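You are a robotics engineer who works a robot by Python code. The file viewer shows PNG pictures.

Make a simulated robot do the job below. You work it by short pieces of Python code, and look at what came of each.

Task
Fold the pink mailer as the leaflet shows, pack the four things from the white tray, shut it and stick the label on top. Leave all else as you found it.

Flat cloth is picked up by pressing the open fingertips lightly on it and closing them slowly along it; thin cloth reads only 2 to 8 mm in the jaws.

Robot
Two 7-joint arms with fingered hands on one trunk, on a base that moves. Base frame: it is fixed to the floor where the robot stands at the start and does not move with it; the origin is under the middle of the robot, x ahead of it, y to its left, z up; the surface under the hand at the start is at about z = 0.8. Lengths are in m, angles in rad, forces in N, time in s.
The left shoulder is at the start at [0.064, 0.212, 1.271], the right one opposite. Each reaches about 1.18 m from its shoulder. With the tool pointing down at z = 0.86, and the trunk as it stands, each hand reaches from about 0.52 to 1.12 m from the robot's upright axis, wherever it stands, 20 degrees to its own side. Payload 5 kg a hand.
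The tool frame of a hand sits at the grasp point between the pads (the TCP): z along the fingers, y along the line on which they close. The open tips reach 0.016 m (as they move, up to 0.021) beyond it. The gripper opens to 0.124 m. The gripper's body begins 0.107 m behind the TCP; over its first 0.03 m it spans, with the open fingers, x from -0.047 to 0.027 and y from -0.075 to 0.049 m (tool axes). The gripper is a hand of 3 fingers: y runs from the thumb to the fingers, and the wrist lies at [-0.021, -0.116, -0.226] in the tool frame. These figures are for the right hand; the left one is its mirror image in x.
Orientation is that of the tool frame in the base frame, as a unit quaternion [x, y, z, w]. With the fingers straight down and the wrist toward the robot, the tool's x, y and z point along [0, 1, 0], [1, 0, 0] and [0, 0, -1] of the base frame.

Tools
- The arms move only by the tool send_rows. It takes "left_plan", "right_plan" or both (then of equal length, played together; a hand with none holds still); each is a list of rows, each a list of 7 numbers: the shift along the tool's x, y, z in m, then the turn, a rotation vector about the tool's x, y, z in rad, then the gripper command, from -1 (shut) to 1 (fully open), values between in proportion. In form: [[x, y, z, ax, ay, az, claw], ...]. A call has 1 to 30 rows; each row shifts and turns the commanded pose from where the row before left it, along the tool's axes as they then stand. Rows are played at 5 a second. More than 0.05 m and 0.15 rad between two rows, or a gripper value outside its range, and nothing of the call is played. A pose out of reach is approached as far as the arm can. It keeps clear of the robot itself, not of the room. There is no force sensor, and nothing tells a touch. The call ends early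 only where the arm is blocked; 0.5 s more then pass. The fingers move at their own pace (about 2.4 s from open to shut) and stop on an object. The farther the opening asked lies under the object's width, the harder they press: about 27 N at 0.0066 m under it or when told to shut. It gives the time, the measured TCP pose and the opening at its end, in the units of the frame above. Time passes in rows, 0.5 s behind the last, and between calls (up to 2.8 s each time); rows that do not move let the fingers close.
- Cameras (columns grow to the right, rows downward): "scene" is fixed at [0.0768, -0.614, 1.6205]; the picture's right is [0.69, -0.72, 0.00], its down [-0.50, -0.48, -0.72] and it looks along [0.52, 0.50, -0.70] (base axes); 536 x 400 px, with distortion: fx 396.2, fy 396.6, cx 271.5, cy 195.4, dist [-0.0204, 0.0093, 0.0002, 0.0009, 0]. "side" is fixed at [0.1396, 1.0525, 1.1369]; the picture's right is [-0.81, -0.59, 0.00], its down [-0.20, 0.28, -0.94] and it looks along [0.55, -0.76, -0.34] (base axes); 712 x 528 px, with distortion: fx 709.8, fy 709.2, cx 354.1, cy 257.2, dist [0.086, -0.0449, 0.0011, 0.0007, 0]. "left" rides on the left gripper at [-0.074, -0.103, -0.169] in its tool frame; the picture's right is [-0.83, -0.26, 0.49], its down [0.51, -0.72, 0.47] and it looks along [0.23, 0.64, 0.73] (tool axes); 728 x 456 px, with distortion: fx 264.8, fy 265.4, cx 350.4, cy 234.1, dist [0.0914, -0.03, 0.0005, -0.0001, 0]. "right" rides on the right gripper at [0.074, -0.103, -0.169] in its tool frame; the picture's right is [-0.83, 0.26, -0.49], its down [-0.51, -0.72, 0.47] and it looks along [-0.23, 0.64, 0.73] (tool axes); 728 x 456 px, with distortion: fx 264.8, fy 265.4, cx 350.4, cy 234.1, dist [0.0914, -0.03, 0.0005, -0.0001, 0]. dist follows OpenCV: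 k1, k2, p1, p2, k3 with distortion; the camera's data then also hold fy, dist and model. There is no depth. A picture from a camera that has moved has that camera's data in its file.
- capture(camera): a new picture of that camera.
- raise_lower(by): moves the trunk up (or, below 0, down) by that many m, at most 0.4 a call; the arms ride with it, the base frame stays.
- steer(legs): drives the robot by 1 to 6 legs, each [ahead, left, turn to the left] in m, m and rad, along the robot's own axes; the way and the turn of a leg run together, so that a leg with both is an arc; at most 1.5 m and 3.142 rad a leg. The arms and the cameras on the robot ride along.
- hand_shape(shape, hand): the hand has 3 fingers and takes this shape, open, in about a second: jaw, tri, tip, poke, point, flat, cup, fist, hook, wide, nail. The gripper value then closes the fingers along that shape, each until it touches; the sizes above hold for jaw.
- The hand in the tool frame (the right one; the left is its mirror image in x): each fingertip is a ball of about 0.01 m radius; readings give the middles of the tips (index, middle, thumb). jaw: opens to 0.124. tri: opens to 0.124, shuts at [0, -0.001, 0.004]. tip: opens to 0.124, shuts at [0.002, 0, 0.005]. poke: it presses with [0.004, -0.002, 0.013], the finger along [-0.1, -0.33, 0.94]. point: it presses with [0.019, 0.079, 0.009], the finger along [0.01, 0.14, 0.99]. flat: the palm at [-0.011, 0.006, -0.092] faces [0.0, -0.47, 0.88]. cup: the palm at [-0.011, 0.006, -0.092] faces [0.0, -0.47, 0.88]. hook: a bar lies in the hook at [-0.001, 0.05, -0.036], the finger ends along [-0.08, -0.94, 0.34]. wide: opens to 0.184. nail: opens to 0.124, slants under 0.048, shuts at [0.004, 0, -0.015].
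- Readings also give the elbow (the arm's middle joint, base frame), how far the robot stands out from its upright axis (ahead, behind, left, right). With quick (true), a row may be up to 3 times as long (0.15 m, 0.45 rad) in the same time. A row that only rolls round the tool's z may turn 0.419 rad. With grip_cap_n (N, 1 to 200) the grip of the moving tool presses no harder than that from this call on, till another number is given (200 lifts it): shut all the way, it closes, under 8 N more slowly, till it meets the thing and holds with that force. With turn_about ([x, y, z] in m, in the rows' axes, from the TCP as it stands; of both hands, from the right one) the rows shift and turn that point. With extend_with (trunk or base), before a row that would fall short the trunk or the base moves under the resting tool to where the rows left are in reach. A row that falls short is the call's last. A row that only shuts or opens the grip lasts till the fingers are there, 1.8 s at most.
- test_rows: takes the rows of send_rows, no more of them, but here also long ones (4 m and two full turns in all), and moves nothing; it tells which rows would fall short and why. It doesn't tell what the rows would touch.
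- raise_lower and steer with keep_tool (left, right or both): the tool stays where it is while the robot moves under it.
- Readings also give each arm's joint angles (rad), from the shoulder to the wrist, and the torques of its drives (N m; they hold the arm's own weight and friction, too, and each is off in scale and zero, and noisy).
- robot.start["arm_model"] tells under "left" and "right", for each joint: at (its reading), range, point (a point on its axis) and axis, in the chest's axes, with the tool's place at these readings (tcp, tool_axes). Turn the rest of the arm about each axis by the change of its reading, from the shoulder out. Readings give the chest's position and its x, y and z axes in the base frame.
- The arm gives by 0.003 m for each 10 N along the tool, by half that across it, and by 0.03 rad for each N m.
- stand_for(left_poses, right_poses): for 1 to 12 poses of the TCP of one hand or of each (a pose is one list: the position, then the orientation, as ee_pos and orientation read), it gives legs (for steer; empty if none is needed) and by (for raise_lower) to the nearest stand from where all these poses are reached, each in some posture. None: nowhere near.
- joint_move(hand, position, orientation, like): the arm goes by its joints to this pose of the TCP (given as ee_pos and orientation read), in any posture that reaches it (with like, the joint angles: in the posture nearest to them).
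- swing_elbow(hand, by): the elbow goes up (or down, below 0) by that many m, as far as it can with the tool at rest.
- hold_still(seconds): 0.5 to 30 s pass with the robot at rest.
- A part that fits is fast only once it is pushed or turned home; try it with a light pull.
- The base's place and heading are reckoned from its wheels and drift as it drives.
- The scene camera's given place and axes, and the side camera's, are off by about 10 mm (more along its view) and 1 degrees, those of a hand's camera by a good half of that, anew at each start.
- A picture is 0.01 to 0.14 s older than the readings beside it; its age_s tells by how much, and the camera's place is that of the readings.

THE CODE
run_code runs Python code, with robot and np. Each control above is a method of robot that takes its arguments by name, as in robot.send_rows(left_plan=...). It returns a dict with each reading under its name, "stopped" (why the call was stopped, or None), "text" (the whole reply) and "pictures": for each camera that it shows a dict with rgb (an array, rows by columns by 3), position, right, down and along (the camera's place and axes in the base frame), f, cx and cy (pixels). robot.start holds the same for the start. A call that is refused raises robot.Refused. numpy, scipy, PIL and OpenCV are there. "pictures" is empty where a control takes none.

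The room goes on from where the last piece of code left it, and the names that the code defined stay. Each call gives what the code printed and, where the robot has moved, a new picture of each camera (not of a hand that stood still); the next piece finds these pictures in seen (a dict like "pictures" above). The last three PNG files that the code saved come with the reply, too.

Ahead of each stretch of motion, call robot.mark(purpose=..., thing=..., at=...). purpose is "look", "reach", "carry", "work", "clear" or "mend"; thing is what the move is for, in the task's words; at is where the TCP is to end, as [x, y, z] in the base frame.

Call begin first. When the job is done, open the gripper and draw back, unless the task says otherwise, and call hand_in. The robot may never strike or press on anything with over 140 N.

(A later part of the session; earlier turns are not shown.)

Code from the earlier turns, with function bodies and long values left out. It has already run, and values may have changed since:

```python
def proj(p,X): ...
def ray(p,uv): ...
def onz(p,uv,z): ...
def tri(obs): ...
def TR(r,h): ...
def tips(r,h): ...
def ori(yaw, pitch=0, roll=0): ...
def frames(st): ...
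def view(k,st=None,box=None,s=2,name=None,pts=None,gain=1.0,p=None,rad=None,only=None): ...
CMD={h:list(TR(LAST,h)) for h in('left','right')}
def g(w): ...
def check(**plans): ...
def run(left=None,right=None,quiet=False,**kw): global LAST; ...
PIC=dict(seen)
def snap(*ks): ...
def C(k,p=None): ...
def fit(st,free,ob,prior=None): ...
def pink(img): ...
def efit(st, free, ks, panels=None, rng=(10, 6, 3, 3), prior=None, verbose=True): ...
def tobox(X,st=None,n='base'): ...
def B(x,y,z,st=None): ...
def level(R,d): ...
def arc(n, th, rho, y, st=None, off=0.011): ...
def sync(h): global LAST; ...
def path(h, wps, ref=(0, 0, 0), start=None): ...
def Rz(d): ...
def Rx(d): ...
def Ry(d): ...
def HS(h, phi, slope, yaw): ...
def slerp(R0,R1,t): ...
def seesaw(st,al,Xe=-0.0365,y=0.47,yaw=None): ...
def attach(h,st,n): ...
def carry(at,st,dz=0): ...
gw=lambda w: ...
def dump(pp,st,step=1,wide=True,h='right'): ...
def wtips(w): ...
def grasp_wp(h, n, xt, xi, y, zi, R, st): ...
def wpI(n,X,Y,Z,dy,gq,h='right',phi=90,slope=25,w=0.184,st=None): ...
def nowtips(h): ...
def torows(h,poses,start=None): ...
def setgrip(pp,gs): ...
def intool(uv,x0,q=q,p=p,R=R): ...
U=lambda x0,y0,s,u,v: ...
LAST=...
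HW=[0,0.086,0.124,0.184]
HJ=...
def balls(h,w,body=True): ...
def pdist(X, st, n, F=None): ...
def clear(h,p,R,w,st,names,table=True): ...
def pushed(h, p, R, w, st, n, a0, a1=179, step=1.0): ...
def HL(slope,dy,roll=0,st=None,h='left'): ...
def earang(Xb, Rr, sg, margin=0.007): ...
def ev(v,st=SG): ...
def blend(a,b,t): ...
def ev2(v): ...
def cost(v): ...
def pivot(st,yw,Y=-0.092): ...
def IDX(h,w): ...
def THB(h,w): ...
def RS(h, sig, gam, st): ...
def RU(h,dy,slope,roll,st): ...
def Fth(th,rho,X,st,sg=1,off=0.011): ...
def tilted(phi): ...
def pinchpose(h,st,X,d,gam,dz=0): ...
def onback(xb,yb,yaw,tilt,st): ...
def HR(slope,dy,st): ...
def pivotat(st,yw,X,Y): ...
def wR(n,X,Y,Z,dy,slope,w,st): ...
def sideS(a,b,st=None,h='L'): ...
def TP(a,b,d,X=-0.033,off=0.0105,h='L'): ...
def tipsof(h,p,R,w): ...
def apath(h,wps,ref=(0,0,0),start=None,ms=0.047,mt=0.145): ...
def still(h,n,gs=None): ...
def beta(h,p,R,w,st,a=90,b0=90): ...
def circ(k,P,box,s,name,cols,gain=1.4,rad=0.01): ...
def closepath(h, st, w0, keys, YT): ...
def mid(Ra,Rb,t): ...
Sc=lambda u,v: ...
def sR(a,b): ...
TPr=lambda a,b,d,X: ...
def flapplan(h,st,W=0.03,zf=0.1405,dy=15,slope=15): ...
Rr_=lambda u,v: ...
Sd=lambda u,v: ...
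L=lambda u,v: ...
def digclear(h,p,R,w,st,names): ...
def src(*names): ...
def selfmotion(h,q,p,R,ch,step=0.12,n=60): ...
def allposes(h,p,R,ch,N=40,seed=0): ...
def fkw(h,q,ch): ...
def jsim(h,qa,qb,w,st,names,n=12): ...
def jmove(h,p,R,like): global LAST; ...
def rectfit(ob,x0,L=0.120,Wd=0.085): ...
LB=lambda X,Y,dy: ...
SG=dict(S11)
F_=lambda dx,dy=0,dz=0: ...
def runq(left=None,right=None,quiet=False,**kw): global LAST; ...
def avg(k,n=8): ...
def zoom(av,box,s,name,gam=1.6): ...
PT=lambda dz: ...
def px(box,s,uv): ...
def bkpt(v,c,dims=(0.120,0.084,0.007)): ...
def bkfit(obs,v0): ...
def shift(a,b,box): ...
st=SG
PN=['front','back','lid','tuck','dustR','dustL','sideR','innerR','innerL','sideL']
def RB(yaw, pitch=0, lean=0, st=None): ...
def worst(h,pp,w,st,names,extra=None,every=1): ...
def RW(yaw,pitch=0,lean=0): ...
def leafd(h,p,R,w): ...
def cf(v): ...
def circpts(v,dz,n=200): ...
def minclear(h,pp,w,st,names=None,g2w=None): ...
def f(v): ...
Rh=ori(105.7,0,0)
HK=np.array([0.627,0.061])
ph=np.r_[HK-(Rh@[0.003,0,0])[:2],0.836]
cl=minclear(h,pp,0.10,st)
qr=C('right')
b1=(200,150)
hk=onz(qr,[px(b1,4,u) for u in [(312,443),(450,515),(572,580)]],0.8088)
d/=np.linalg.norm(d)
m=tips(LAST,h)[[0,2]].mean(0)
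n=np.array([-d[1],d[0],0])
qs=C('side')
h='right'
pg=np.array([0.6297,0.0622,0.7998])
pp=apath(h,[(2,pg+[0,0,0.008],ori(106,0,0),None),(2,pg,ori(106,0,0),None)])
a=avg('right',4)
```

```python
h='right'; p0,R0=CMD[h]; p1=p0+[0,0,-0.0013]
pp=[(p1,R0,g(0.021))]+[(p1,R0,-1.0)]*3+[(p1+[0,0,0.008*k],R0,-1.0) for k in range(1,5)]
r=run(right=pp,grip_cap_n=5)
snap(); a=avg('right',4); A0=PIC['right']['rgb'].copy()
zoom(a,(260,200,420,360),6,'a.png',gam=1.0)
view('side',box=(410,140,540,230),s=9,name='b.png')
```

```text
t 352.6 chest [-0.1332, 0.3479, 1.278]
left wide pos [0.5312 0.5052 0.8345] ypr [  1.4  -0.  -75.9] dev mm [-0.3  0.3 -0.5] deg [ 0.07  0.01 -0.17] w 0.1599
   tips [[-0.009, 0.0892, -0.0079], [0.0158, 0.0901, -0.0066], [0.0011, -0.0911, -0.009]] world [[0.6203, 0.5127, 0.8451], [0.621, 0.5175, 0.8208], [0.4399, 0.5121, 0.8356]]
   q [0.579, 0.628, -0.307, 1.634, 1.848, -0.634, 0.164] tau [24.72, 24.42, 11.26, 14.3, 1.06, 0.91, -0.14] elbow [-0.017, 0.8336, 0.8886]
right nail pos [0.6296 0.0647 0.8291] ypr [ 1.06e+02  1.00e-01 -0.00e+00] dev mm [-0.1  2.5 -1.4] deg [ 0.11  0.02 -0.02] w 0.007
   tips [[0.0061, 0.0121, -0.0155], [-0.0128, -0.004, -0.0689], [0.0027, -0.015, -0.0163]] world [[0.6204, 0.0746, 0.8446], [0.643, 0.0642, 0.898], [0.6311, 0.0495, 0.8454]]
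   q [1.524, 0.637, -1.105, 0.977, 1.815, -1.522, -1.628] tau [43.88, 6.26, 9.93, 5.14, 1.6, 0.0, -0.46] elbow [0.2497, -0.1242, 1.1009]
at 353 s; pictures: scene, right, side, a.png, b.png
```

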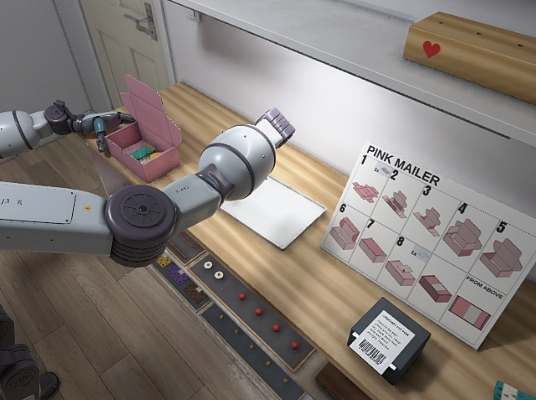

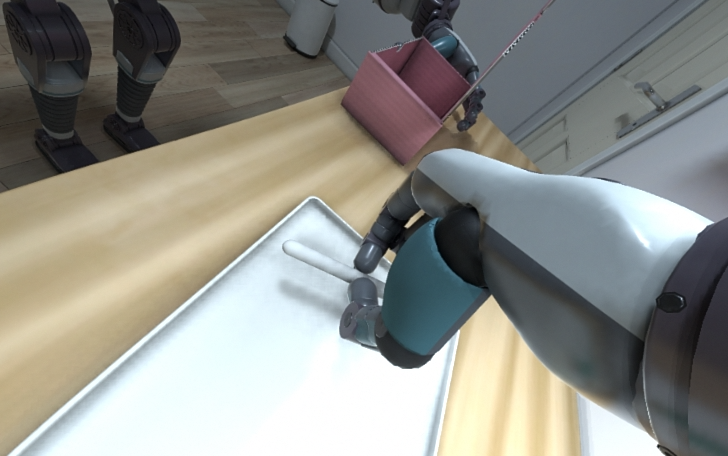

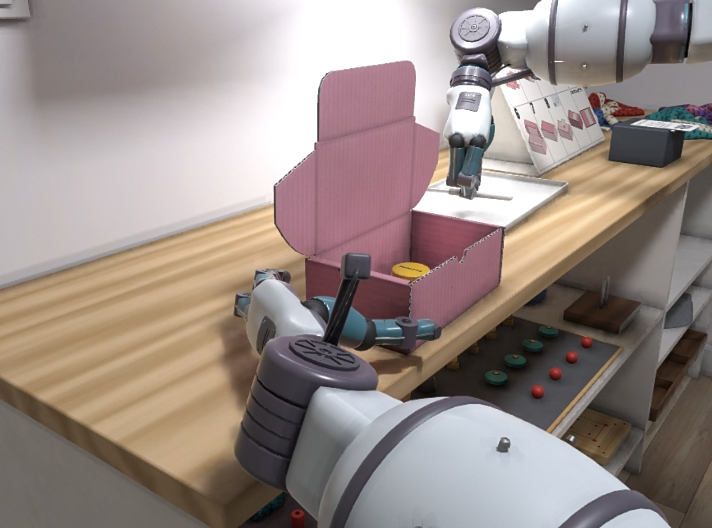

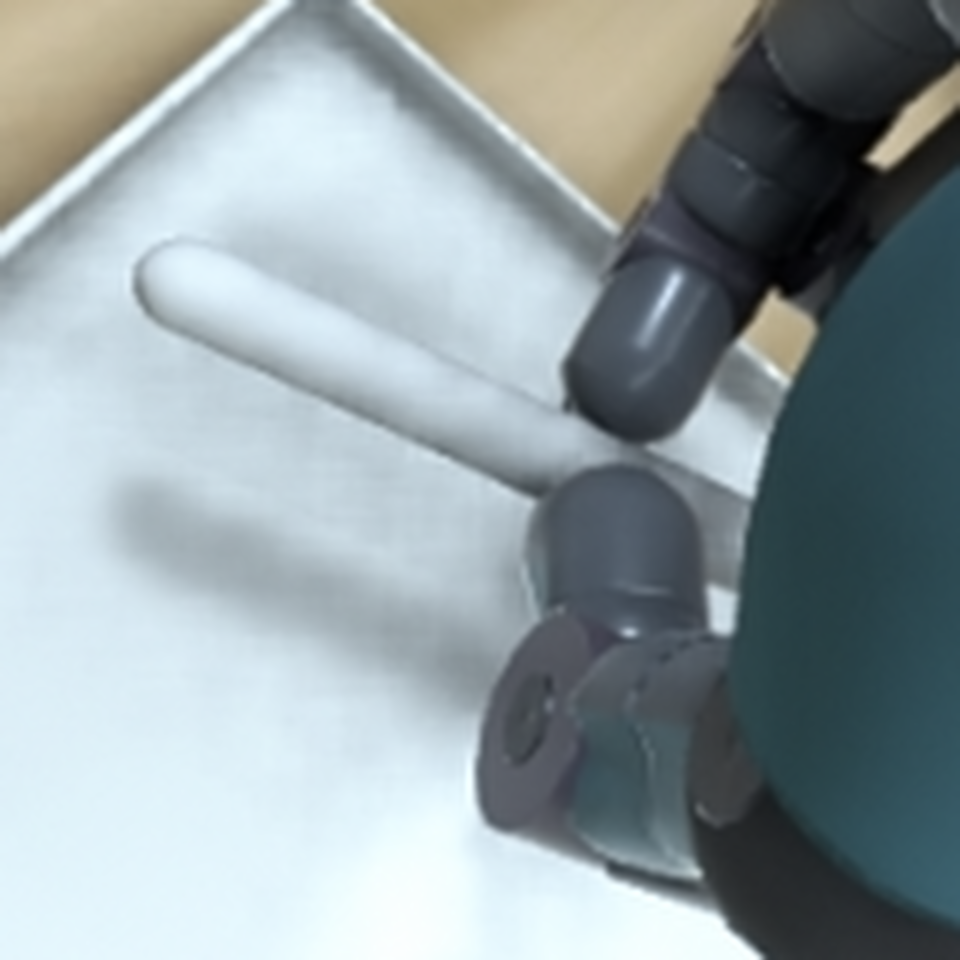

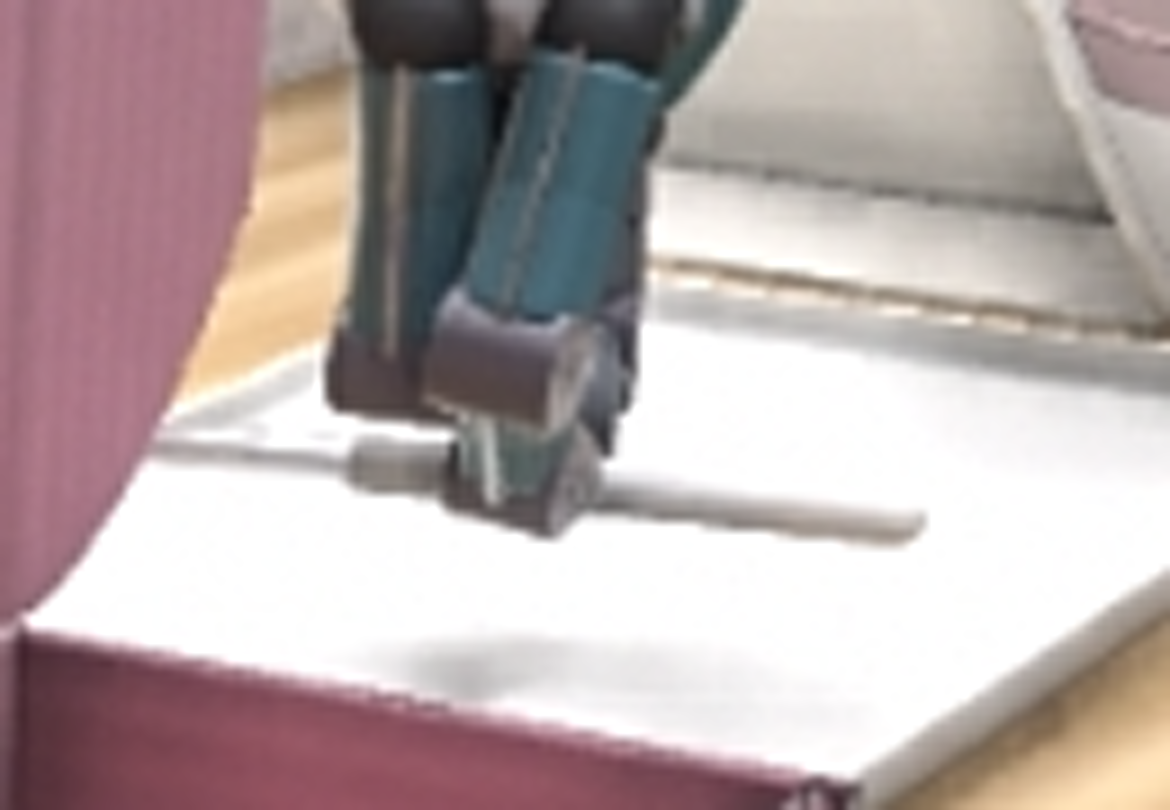

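```python
h='right'; p,R=TR(LAST,h); qr=C('right'); qs=C('side')
print(HW); 
for d in HJ:
    A=np.array(HJ[d]); root={'i':(0.040,-0.093),'m':(0.040,-0.095),'t':(-0.034,-0.109)}[d]
    print(d,np.round(A[0],4).tolist(),np.round(A[-1],4).tolist(),'lengths',np.round(np.linalg.norm(np.diff(np.vstack([root,A[1]]),axis=0),axis=1),4))
def onx(q,uv,x):
    d=ray(q,uv)[0]@R; o=(q['position']-p)@R; return o+d*(x-o[0])/d[0]
def ony(q,uv,y):
    d=ray(q,uv)[0]@R; o=(q['position']-p)@R; return o+d*(y-o[1])/d[1]
b1=(260,200); b2=(410,140)
print('thumb IP',onx(qr,px(b1,6,(530,715)),0.0135))
for y in (0.05,0.06,0.07): print(y,'PIP',np.round(ony(qs,px(b2,9,(565,368)),y),4),'mid PIP',np.round(ony(qs,px(b2,9,(375,370)),y-0.02),4),'DIP',np.round(ony(qs,px(b2,9,(578,487)),y-0.025),4))
hb,e=tri([(qr,px(b1,6,(180,285))),(qs,px(b2,9,(905,525)))]); print('butt',(hb-p)@R,e)
print('handle end',np.round(ony(qs,px(b2,9,(350,463)),0.0),4),np.round(ony(qs,px(b2,9,(350,463)),0.003),4))
view('right',box=(320,130,470,380),s=5,name='a.png',gain=1.8)
```

```text
[0, 0.086, 0.124, 0.184]
i [[0.03, -0.042], [0.02, -0.016], [0.01, 0.005]] [[0.085, -0.064], [0.095, -0.04], [0.1016, -0.019]] lengths [0.0522 0.0271 0.0222]
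m [[0.046, -0.036], [0.027, -0.012], [0.01, 0.005]] [[0.098, -0.072], [0.103, -0.042], [0.102, -0.019]] lengths [0.0594 0.0305 0.0246]
t [[-0.035, -0.058], [-0.023, -0.02], [-0.011, 0.004]] [[-0.0607, -0.072], [-0.081, -0.034], [-0.103, -0.019]] lengths [0.0526 0.0373 0.025 ]
thumb IP [ 0.0135     -0.04271253 -0.02515287]
0.05 PIP [ 0.0124  0.05   -0.0426] mid PIP [-0.0234  0.03   -0.0343] DIP [ 0.0114  0.025  -0.0158]
0.06 PIP [ 0.0143  0.06   -0.0451] mid PIP [-0.0212  0.04   -0.0368] DIP [ 0.0132  0.035  -0.0186]
0.07 PIP [ 0.0161  0.07   -0.0477] mid PIP [-0.0191  0.05   -0.0394] DIP [ 0.015   0.045  -0.0213]
butt [ 0.06320871 -0.0062534  -0.00575701] [1.7861831891255118, 0.8354557144940613]
handle end [-0.0333  0.     -0.0094] [-0.0326  0.003  -0.0103]
at 353 s; pictures: a.png
```

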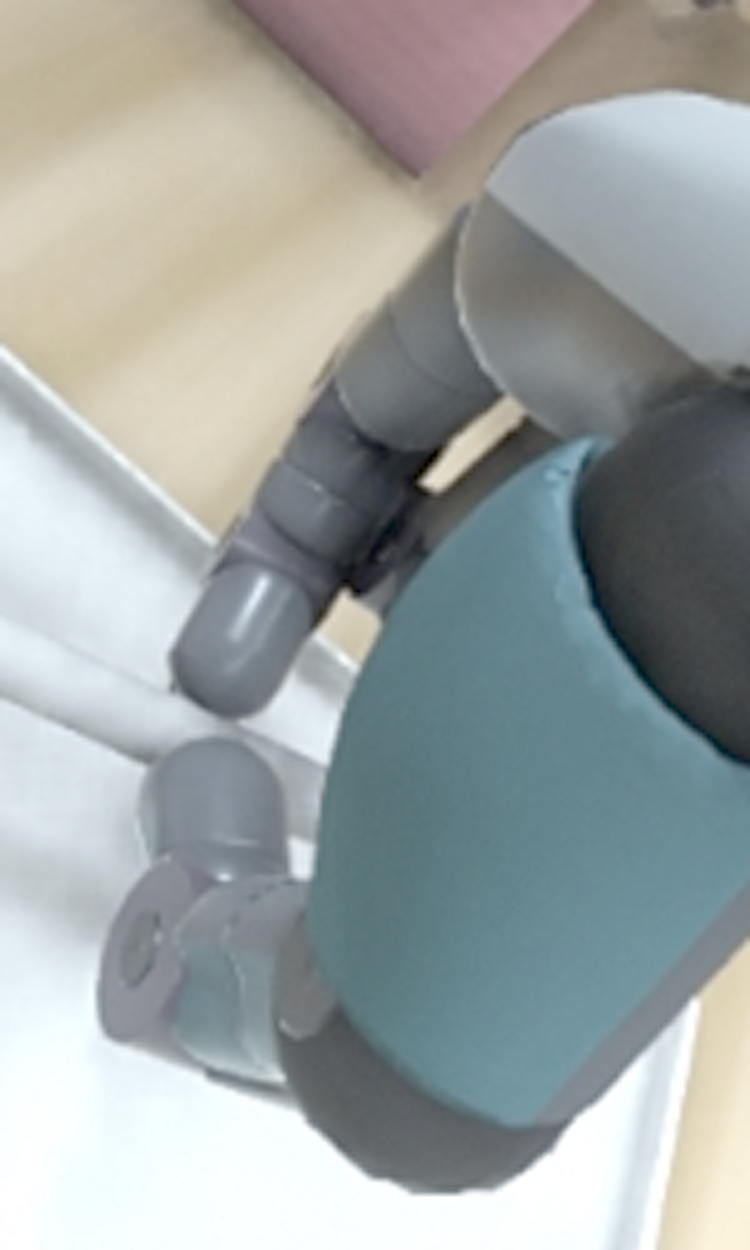

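```python
def nailballs(dw=0.0):
    P=[];Rr=[];N=[]
    def seg(a,b,ra,rb,n,nm):
        for t in np.linspace(0,1,n): P.append(np.array(a)*(1-t)+np.array(b)*t); Rr.append(ra*(1-t)+rb*t); N.append(nm)
    I=[(0.010,0.040,-0.093),(0.004,0.047+dw*0.35,-0.043),(0.004,0.034+dw*0.5,-0.019),(0.006,0.012+dw/2,-0.0155)]
    M=[(-0.016,0.040,-0.095),(-0.019,0.036,-0.036),(-0.015,0.008,-0.04),(-0.013,-0.004,-0.06)]
    T=[(0,-0.034,-0.109),(0,-0.043-dw*0.25,-0.06),(0.002,-0.043-dw*0.45,-0.025),(0.003,-0.015-dw/2,-0.0163)]
    for nm,J,rs in(('i',I,(0.012,0.0125,0.011,0.01)),('m',M,(0.012,0.0125,0.011,0.01)),('t',T,(0.019,0.0145,0.013,0.0105))):
        for k in range(3): seg(J[k],J[k+1],rs[k],rs[k+1],6,nm+str(k))
    Pb,Rb,Nb=balls('right',0.01); k=np.isin(Nb,['palm','wrist','cam'])
    seg((0.063,-0.006,-0.006),(-0.033,0.002,-0.010),0.0053,0.0053,10,'hook'); seg((-0.033,0.002,-0.010),(-0.074,0.005,-0.012),0.003,0.003,5,'hook')
    return np.vstack([P,Pb[k]]),np.r_[Rr,Rb[k]],np.r_[N,Nb[k]]
def clear2(M,p,R,st,names):
    P,Rr,N=M; X=p+P@R.T; F=frames(st); out={}
    for n in names:
        d=pdist(X,st,n,F)[0]-Rr; i=d.argmin(); out[n]=(round(float(d[i]),4),str(N[i]))
    return dict(sorted(out.items(),key=lambda kv:kv[1][0])[:3])
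for yaw in (32,36,40,44):
  for lean in (0,4):
    Re=RB(yaw,0,lean); pe=B(-0.002,0.0,0.0245,st); print(yaw,lean,clear2(nailballs(0.008),pe,Re,st,PN))
```

```text
32 0 {'lid': (0.0043, 'm0'), 'front': (0.0051, 't1'), 'back': (0.0069, 'm0')}
32 4 {'front': (0.0024, 't1'), 'back': (0.01, 'm0'), 'lid': (0.0102, 'm0')}
36 0 {'lid': (0.0049, 'm0'), 'front': (0.0068, 't1'), 'back': (0.0072, 'm0')}
36 4 {'front': (0.0041, 't1'), 'back': (0.0103, 'm0'), 'lid': (0.0106, 'm0')}
40 0 {'lid': (0.0057, 'm0'), 'back': (0.007, 'hook'), 'front': (0.0082, 'hook')}
40 4 {'front': (0.006, 't1'), 'back': (0.0078, 'hook'), 'lid': (0.0111, 'm0')}
44 0 {'back': (0.0034, 'hook'), 'front': (0.0052, 'hook'), 'lid': (0.0063, 'palm')}
44 4 {'back': (0.0042, 'hook'), 'front': (0.0049, 'hook'), 'lid': (0.0119, 'm0')}
at 353 s; pictures: none, as the robot has not moved
```

```python
h='right'
Re=RB(39,0,2.5); pa=B(-0.004,0.0,0.088,st)
pp=apath(h,[(3,(0.59,0.10,0.872),ori(91,0,0),None),(5,(0.507,0.215,0.903),RB(58,0,2),None),(4,B(-0.014,-0.035,0.103,st),RB(42,0,2.5),None),(2,pa,Re,None)])
M=nailballs(0); cl=[list(clear2(M,p,R,st,PN).items())[0] for p,R,_ in pp]; print(len(pp),cl)
check(right=pp+[(B(-0.002,0,0.0245,st),Re,-1.0)])
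if min(c[1][0] for c in cl)>0.009:
    robot.mark(purpose='carry',thing='crochet hook',at=[float(v) for v in B(-0.002,0,0.0245,st)])
    r=run(right=pp)
    snap()
    view('right',box=(150,60,520,456),s=3,name='a.png',gain=1.5,st=SG)
    view('side',st=SG,box=(250,0,600,380),s=3,name='b.png')
    view('left',st=SG,s=2,name='c.png',gain=1.3)
```

```text
14 [('dustR', (0.1182, 'i0')), ('dustR', (0.1005, 'i0')), ('dustR', (0.0824, 'i0')), ('dustR', (0.0658, 'i0')), ('dustR', (0.0528, 'i0')), ('dustR', (0.046, 'm0')), ('dustR', (0.0395, 'm0')), ('dustR', (0.0354, 'm0')), ('sideR', (0.0311, 'hook')), ('dustR', (0.0162, 'hook')), ('dustR', (0.0162, 'hook')), ('lid', (0.0151, 'hook')), ('lid', (0.0115, 'hook')), ('lid', (0.0083, 'hook'))]
right rows 15 max step 0.064 turn 0.119 ik err 0.0000 margin 0.53 elbow [ 0.23 -0.08  1.02] q [ 1.36  0.54 -1.24  1.81  0.7  -1.07  0.5 ]
every row is in reach
right fingertips at the last pose, as now bent (base frame): [[0.531, 0.415, 0.84], [0.529, 0.39, 0.894], [0.513, 0.395, 0.841]]
at 353 s; pictures: scene, side
```

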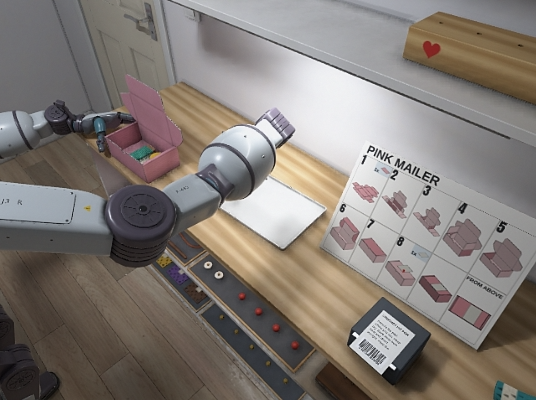

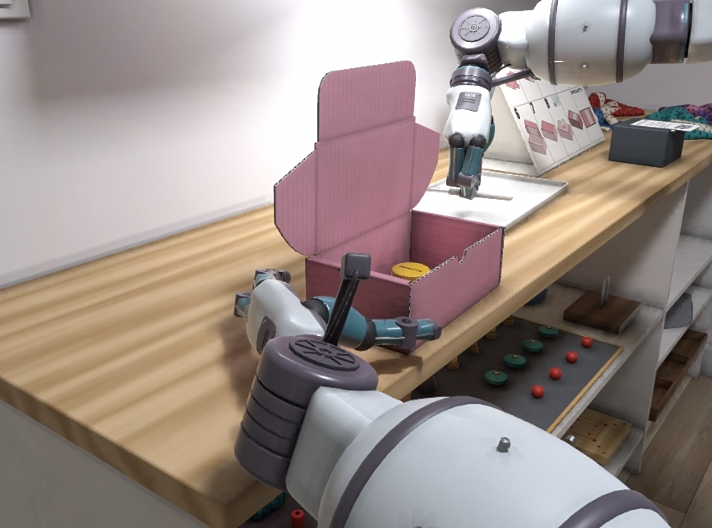

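```python
pa=B(-0.007,0.0,0.086,st)
pp=apath(h,[(3,(0.59,0.10,0.872),ori(91,0,0),None),(5,(0.505,0.215,0.903),RB(58,0,2),None),(4,B(-0.016,-0.035,0.103,st),RB(42,0,2.5),None),(2,pa,Re,None)])
cl=[list(clear2(M,p,R,st,PN).items())[0] for p,R,_ in pp]
if min(c[1][0] for c in cl)>0.009:
    robot.mark(purpose='carry',thing='crochet hook',at=[float(v) for v in B(-0.002,0,0.0245,st)])
    r=run(right=pp)
    snap()
    view('right',box=(150,60,520,456),s=3,name='a.png',gain=1.5,st=SG)
    view('side',st=SG,box=(250,0,600,380),s=3,name='b.png')
    view('left',st=SG,s=2,name='c.png',gain=1.3)
```

```text
t 355.8 chest [-0.1331, 0.3479, 1.2779]
left wide pos [0.5313 0.5051 0.8347] ypr [  1.2   0.2 -75.9] dev mm [-0.2  0.2 -0.3] deg [ 0.14 -0.05 -0.12] w 0.1599
   tips [[-0.009, 0.0892, -0.0079], [0.0158, 0.0901, -0.0066], [0.0011, -0.0911, -0.009]] world [[0.6203, 0.5127, 0.8454], [0.6211, 0.5175, 0.8211], [0.44, 0.5119, 0.8357]]
   q [0.581, 0.63, -0.307, 1.635, 1.848, -0.634, 0.164] tau [24.15, 22.75, 11.8, 13.68, 1.21, 0.78, -0.22] elbow [-0.017, 0.8336, 0.8886]
right nail pos [0.5214 0.4026 0.8872] ypr [40.8  1.9 -1.5] dev mm [-0.4  1.5  0.7] deg [0.06 0.04 0.19] w 0.0067
   tips [[0.0061, 0.0121, -0.0155], [-0.0128, -0.004, -0.0689], [0.0027, -0.0131, -0.0171]] world [[0.5259, 0.4151, 0.9029], [0.5238, 0.3901, 0.9562], [0.509, 0.396, 0.9038]]
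   q [1.407, 0.543, -1.194, 1.874, 0.761, -1.159, 0.51] tau [37.01, -1.17, 12.7, 7.55, -0.46, 1.55, -0.44] elbow [0.2474, -0.0856, 1.0449]
at 356 s; pictures: scene, right, side, a.png, b.png, c.png
```

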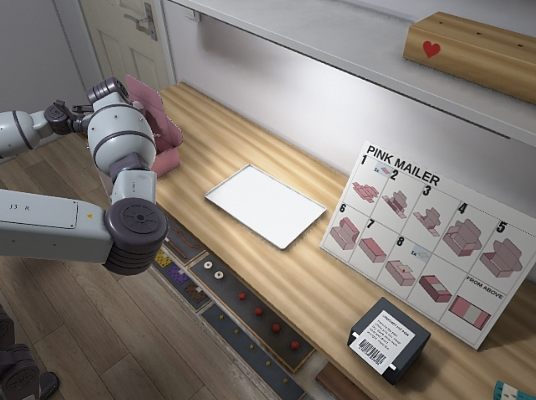

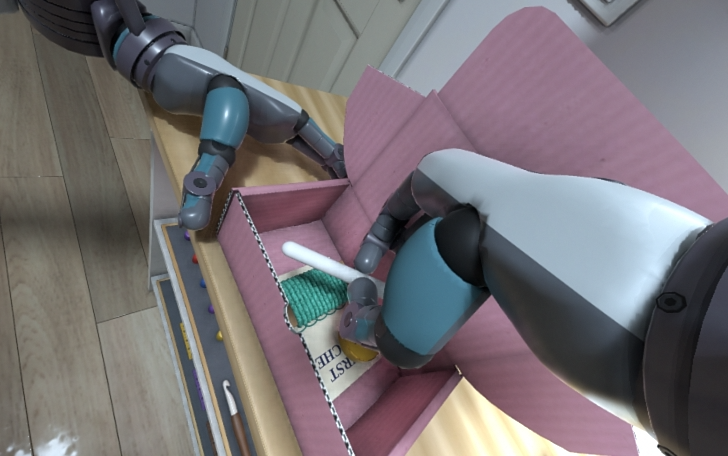

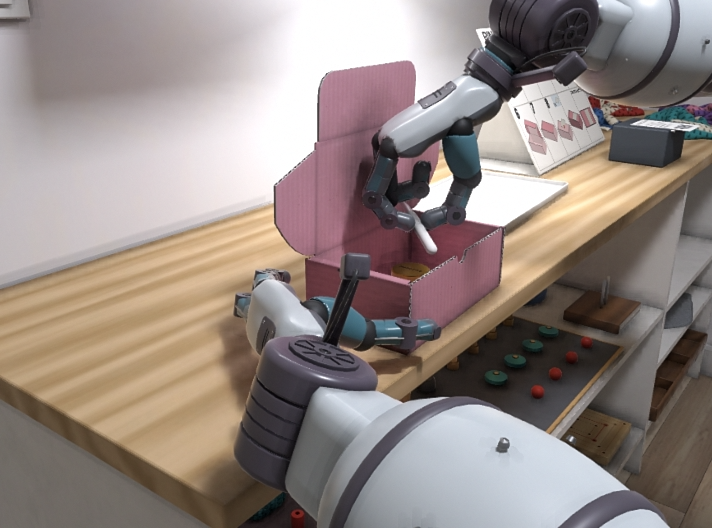

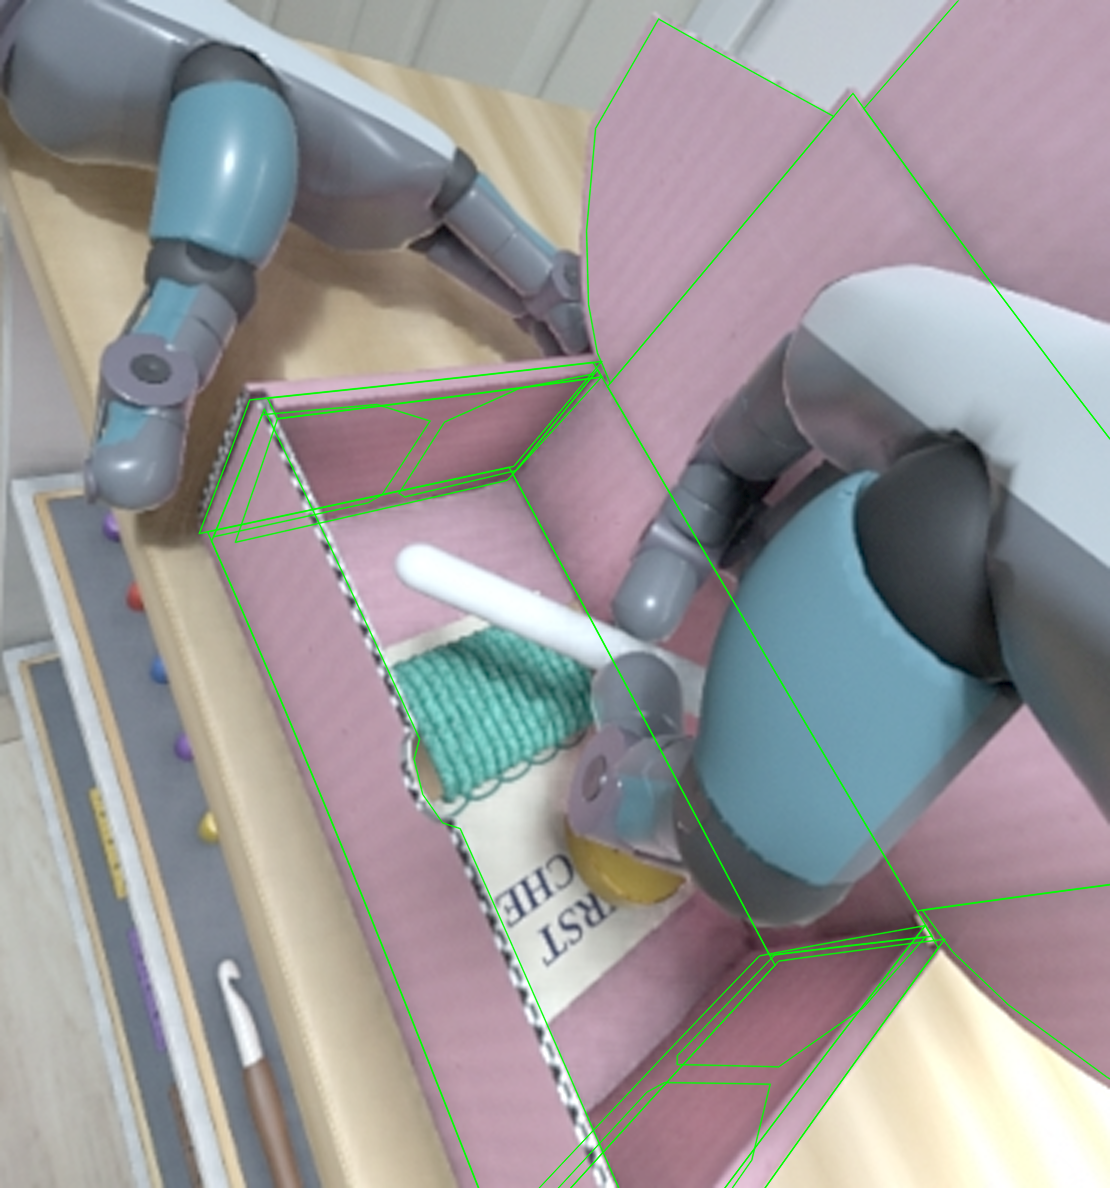

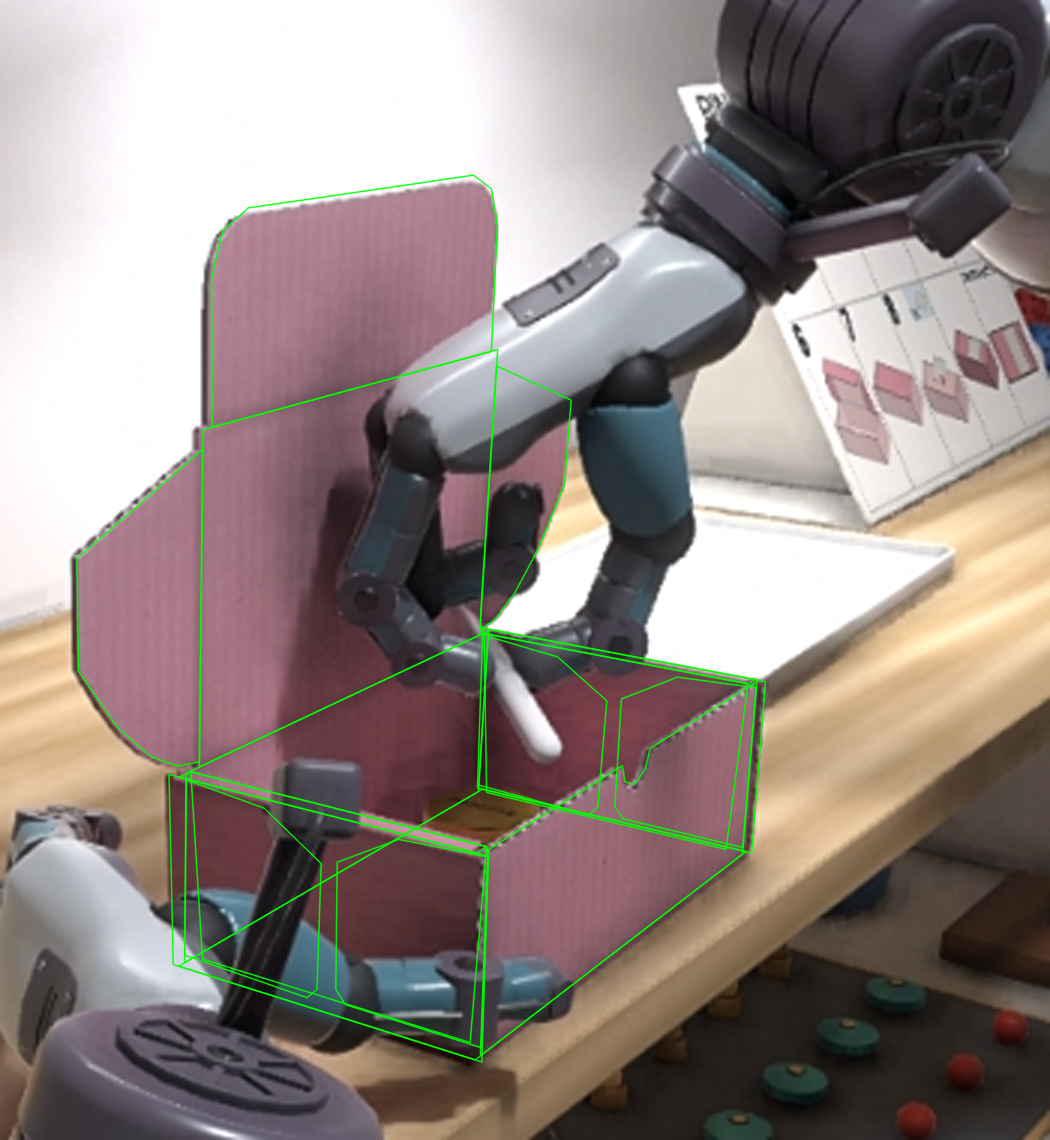

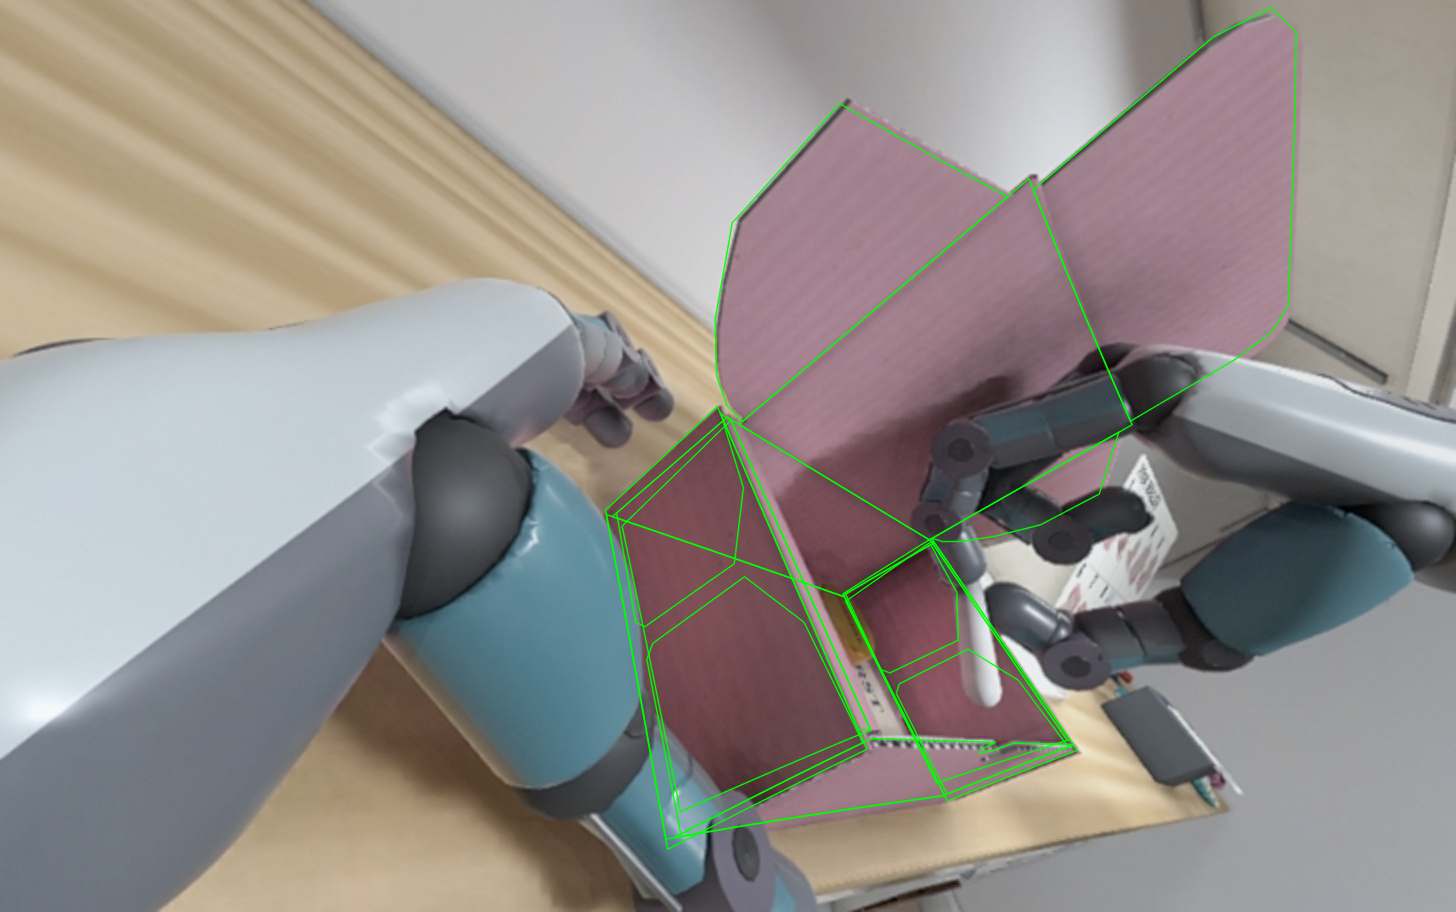

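```python
qr,qs,ql=C('right'),C('side'),C('left'); p,R=TR(LAST,'right')
S=lambda u:px((250,0),3,u); L=lambda u:px((0,0),2,u); Rr_=lambda u:px((150,60),3,u)
for nm,o in [('butt',[(qs,S((543,745))),(ql,L((985,690))),(qr,Rr_((420,566)))]),('IP',[(qs,S((618,638))),(ql,L((1075,665))),(qr,Rr_((595,778)))]),('PIP',[(qs,S((365,598))),(ql,L((958,447)))]),('tMCP',[(qs,S((660,530))),(ql,L((1215,635)))])]:
    X,e=tri(o); print(nm,'tool',np.round((X-p)@R,4),'box',np.round(tobox(X,SG),4),np.round(e,1))
```

```text
butt tool [ 0.0626 -0.0053 -0.0052] box [-0.0512  0.0467  0.0893] [1.6 3.  0.7]
IP tool [ 0.0108 -0.04   -0.0246] box [-0.0462 -0.0154  0.1089] [2.  1.5 2. ]
PIP tool [ 0.0167  0.0534 -0.042 ] box [0.0217 0.0482 0.1293] [0.5 0.7]
tMCP tool [ 0.0063 -0.0508 -0.0654] box [-0.0535 -0.0257  0.1494] [0.1 0.1]
at 356 s; pictures: none, as the robot has not moved
```

```python
h='right'
Re=RB(40.5,0,1); pe=B(-0.0015,0.0,0.0268,st)
pp=apath(h,[(2,B(-0.003,0.0,0.058,st),Re,None),(3,pe,Re,None)])
robot.mark(purpose='carry',thing='crochet hook',at=[float(v) for v in pe])
r=run(right=pp)
snap()
view('right',box=(150,60,520,456),s=3,name='a.png',gain=1.5,st=SG)
view('side',st=SG,box=(250,60,600,380),s=3,name='b.png')
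```

```text
t 357.2 chest [-0.1337, 0.3482, 1.2784]
left wide pos [0.5313 0.5052 0.8347] ypr [  1.2   0.2 -75.9] dev mm [-0.2  0.3 -0.3] deg [ 0.14 -0.05 -0.12] w 0.1599
   tips [[-0.009, 0.0892, -0.0079], [0.0158, 0.0901, -0.0066], [0.0011, -0.0911, -0.009]] world [[0.6203, 0.5128, 0.8454], [0.6211, 0.5176, 0.8211], [0.44, 0.512, 0.8357]]
   q [0.581, 0.63, -0.307, 1.635, 1.848, -0.634, 0.166] tau [24.36, 22.91, 11.76, 13.42, 1.14, 0.78, -0.27] elbow [-0.0201, 0.8326, 0.8851]
right nail pos [0.5274 0.4024 0.8266] ypr [42.2  1.1 -0.8] dev mm [ 0.1  1.2 -0.7] deg [ 0.13 -0.33  0.07] w 0.0066
   tips [[0.0061, 0.0121, -0.0155], [-0.0128, -0.004, -0.0689], [0.0027, -0.0151, -0.0168]] world [[0.5319, 0.415, 0.8422], [0.5314, 0.39, 0.8956], [0.514, 0.3942, 0.8431]]
   q [1.36, 0.529, -1.227, 1.785, 0.756, -1.066, 0.452] tau [37.35, -0.96, 11.95, 8.89, -0.38, 1.77, -0.41] elbow [0.2385, -0.0781, 1.0261]
at 357 s; pictures: scene, right, side, a.png, b.png
```

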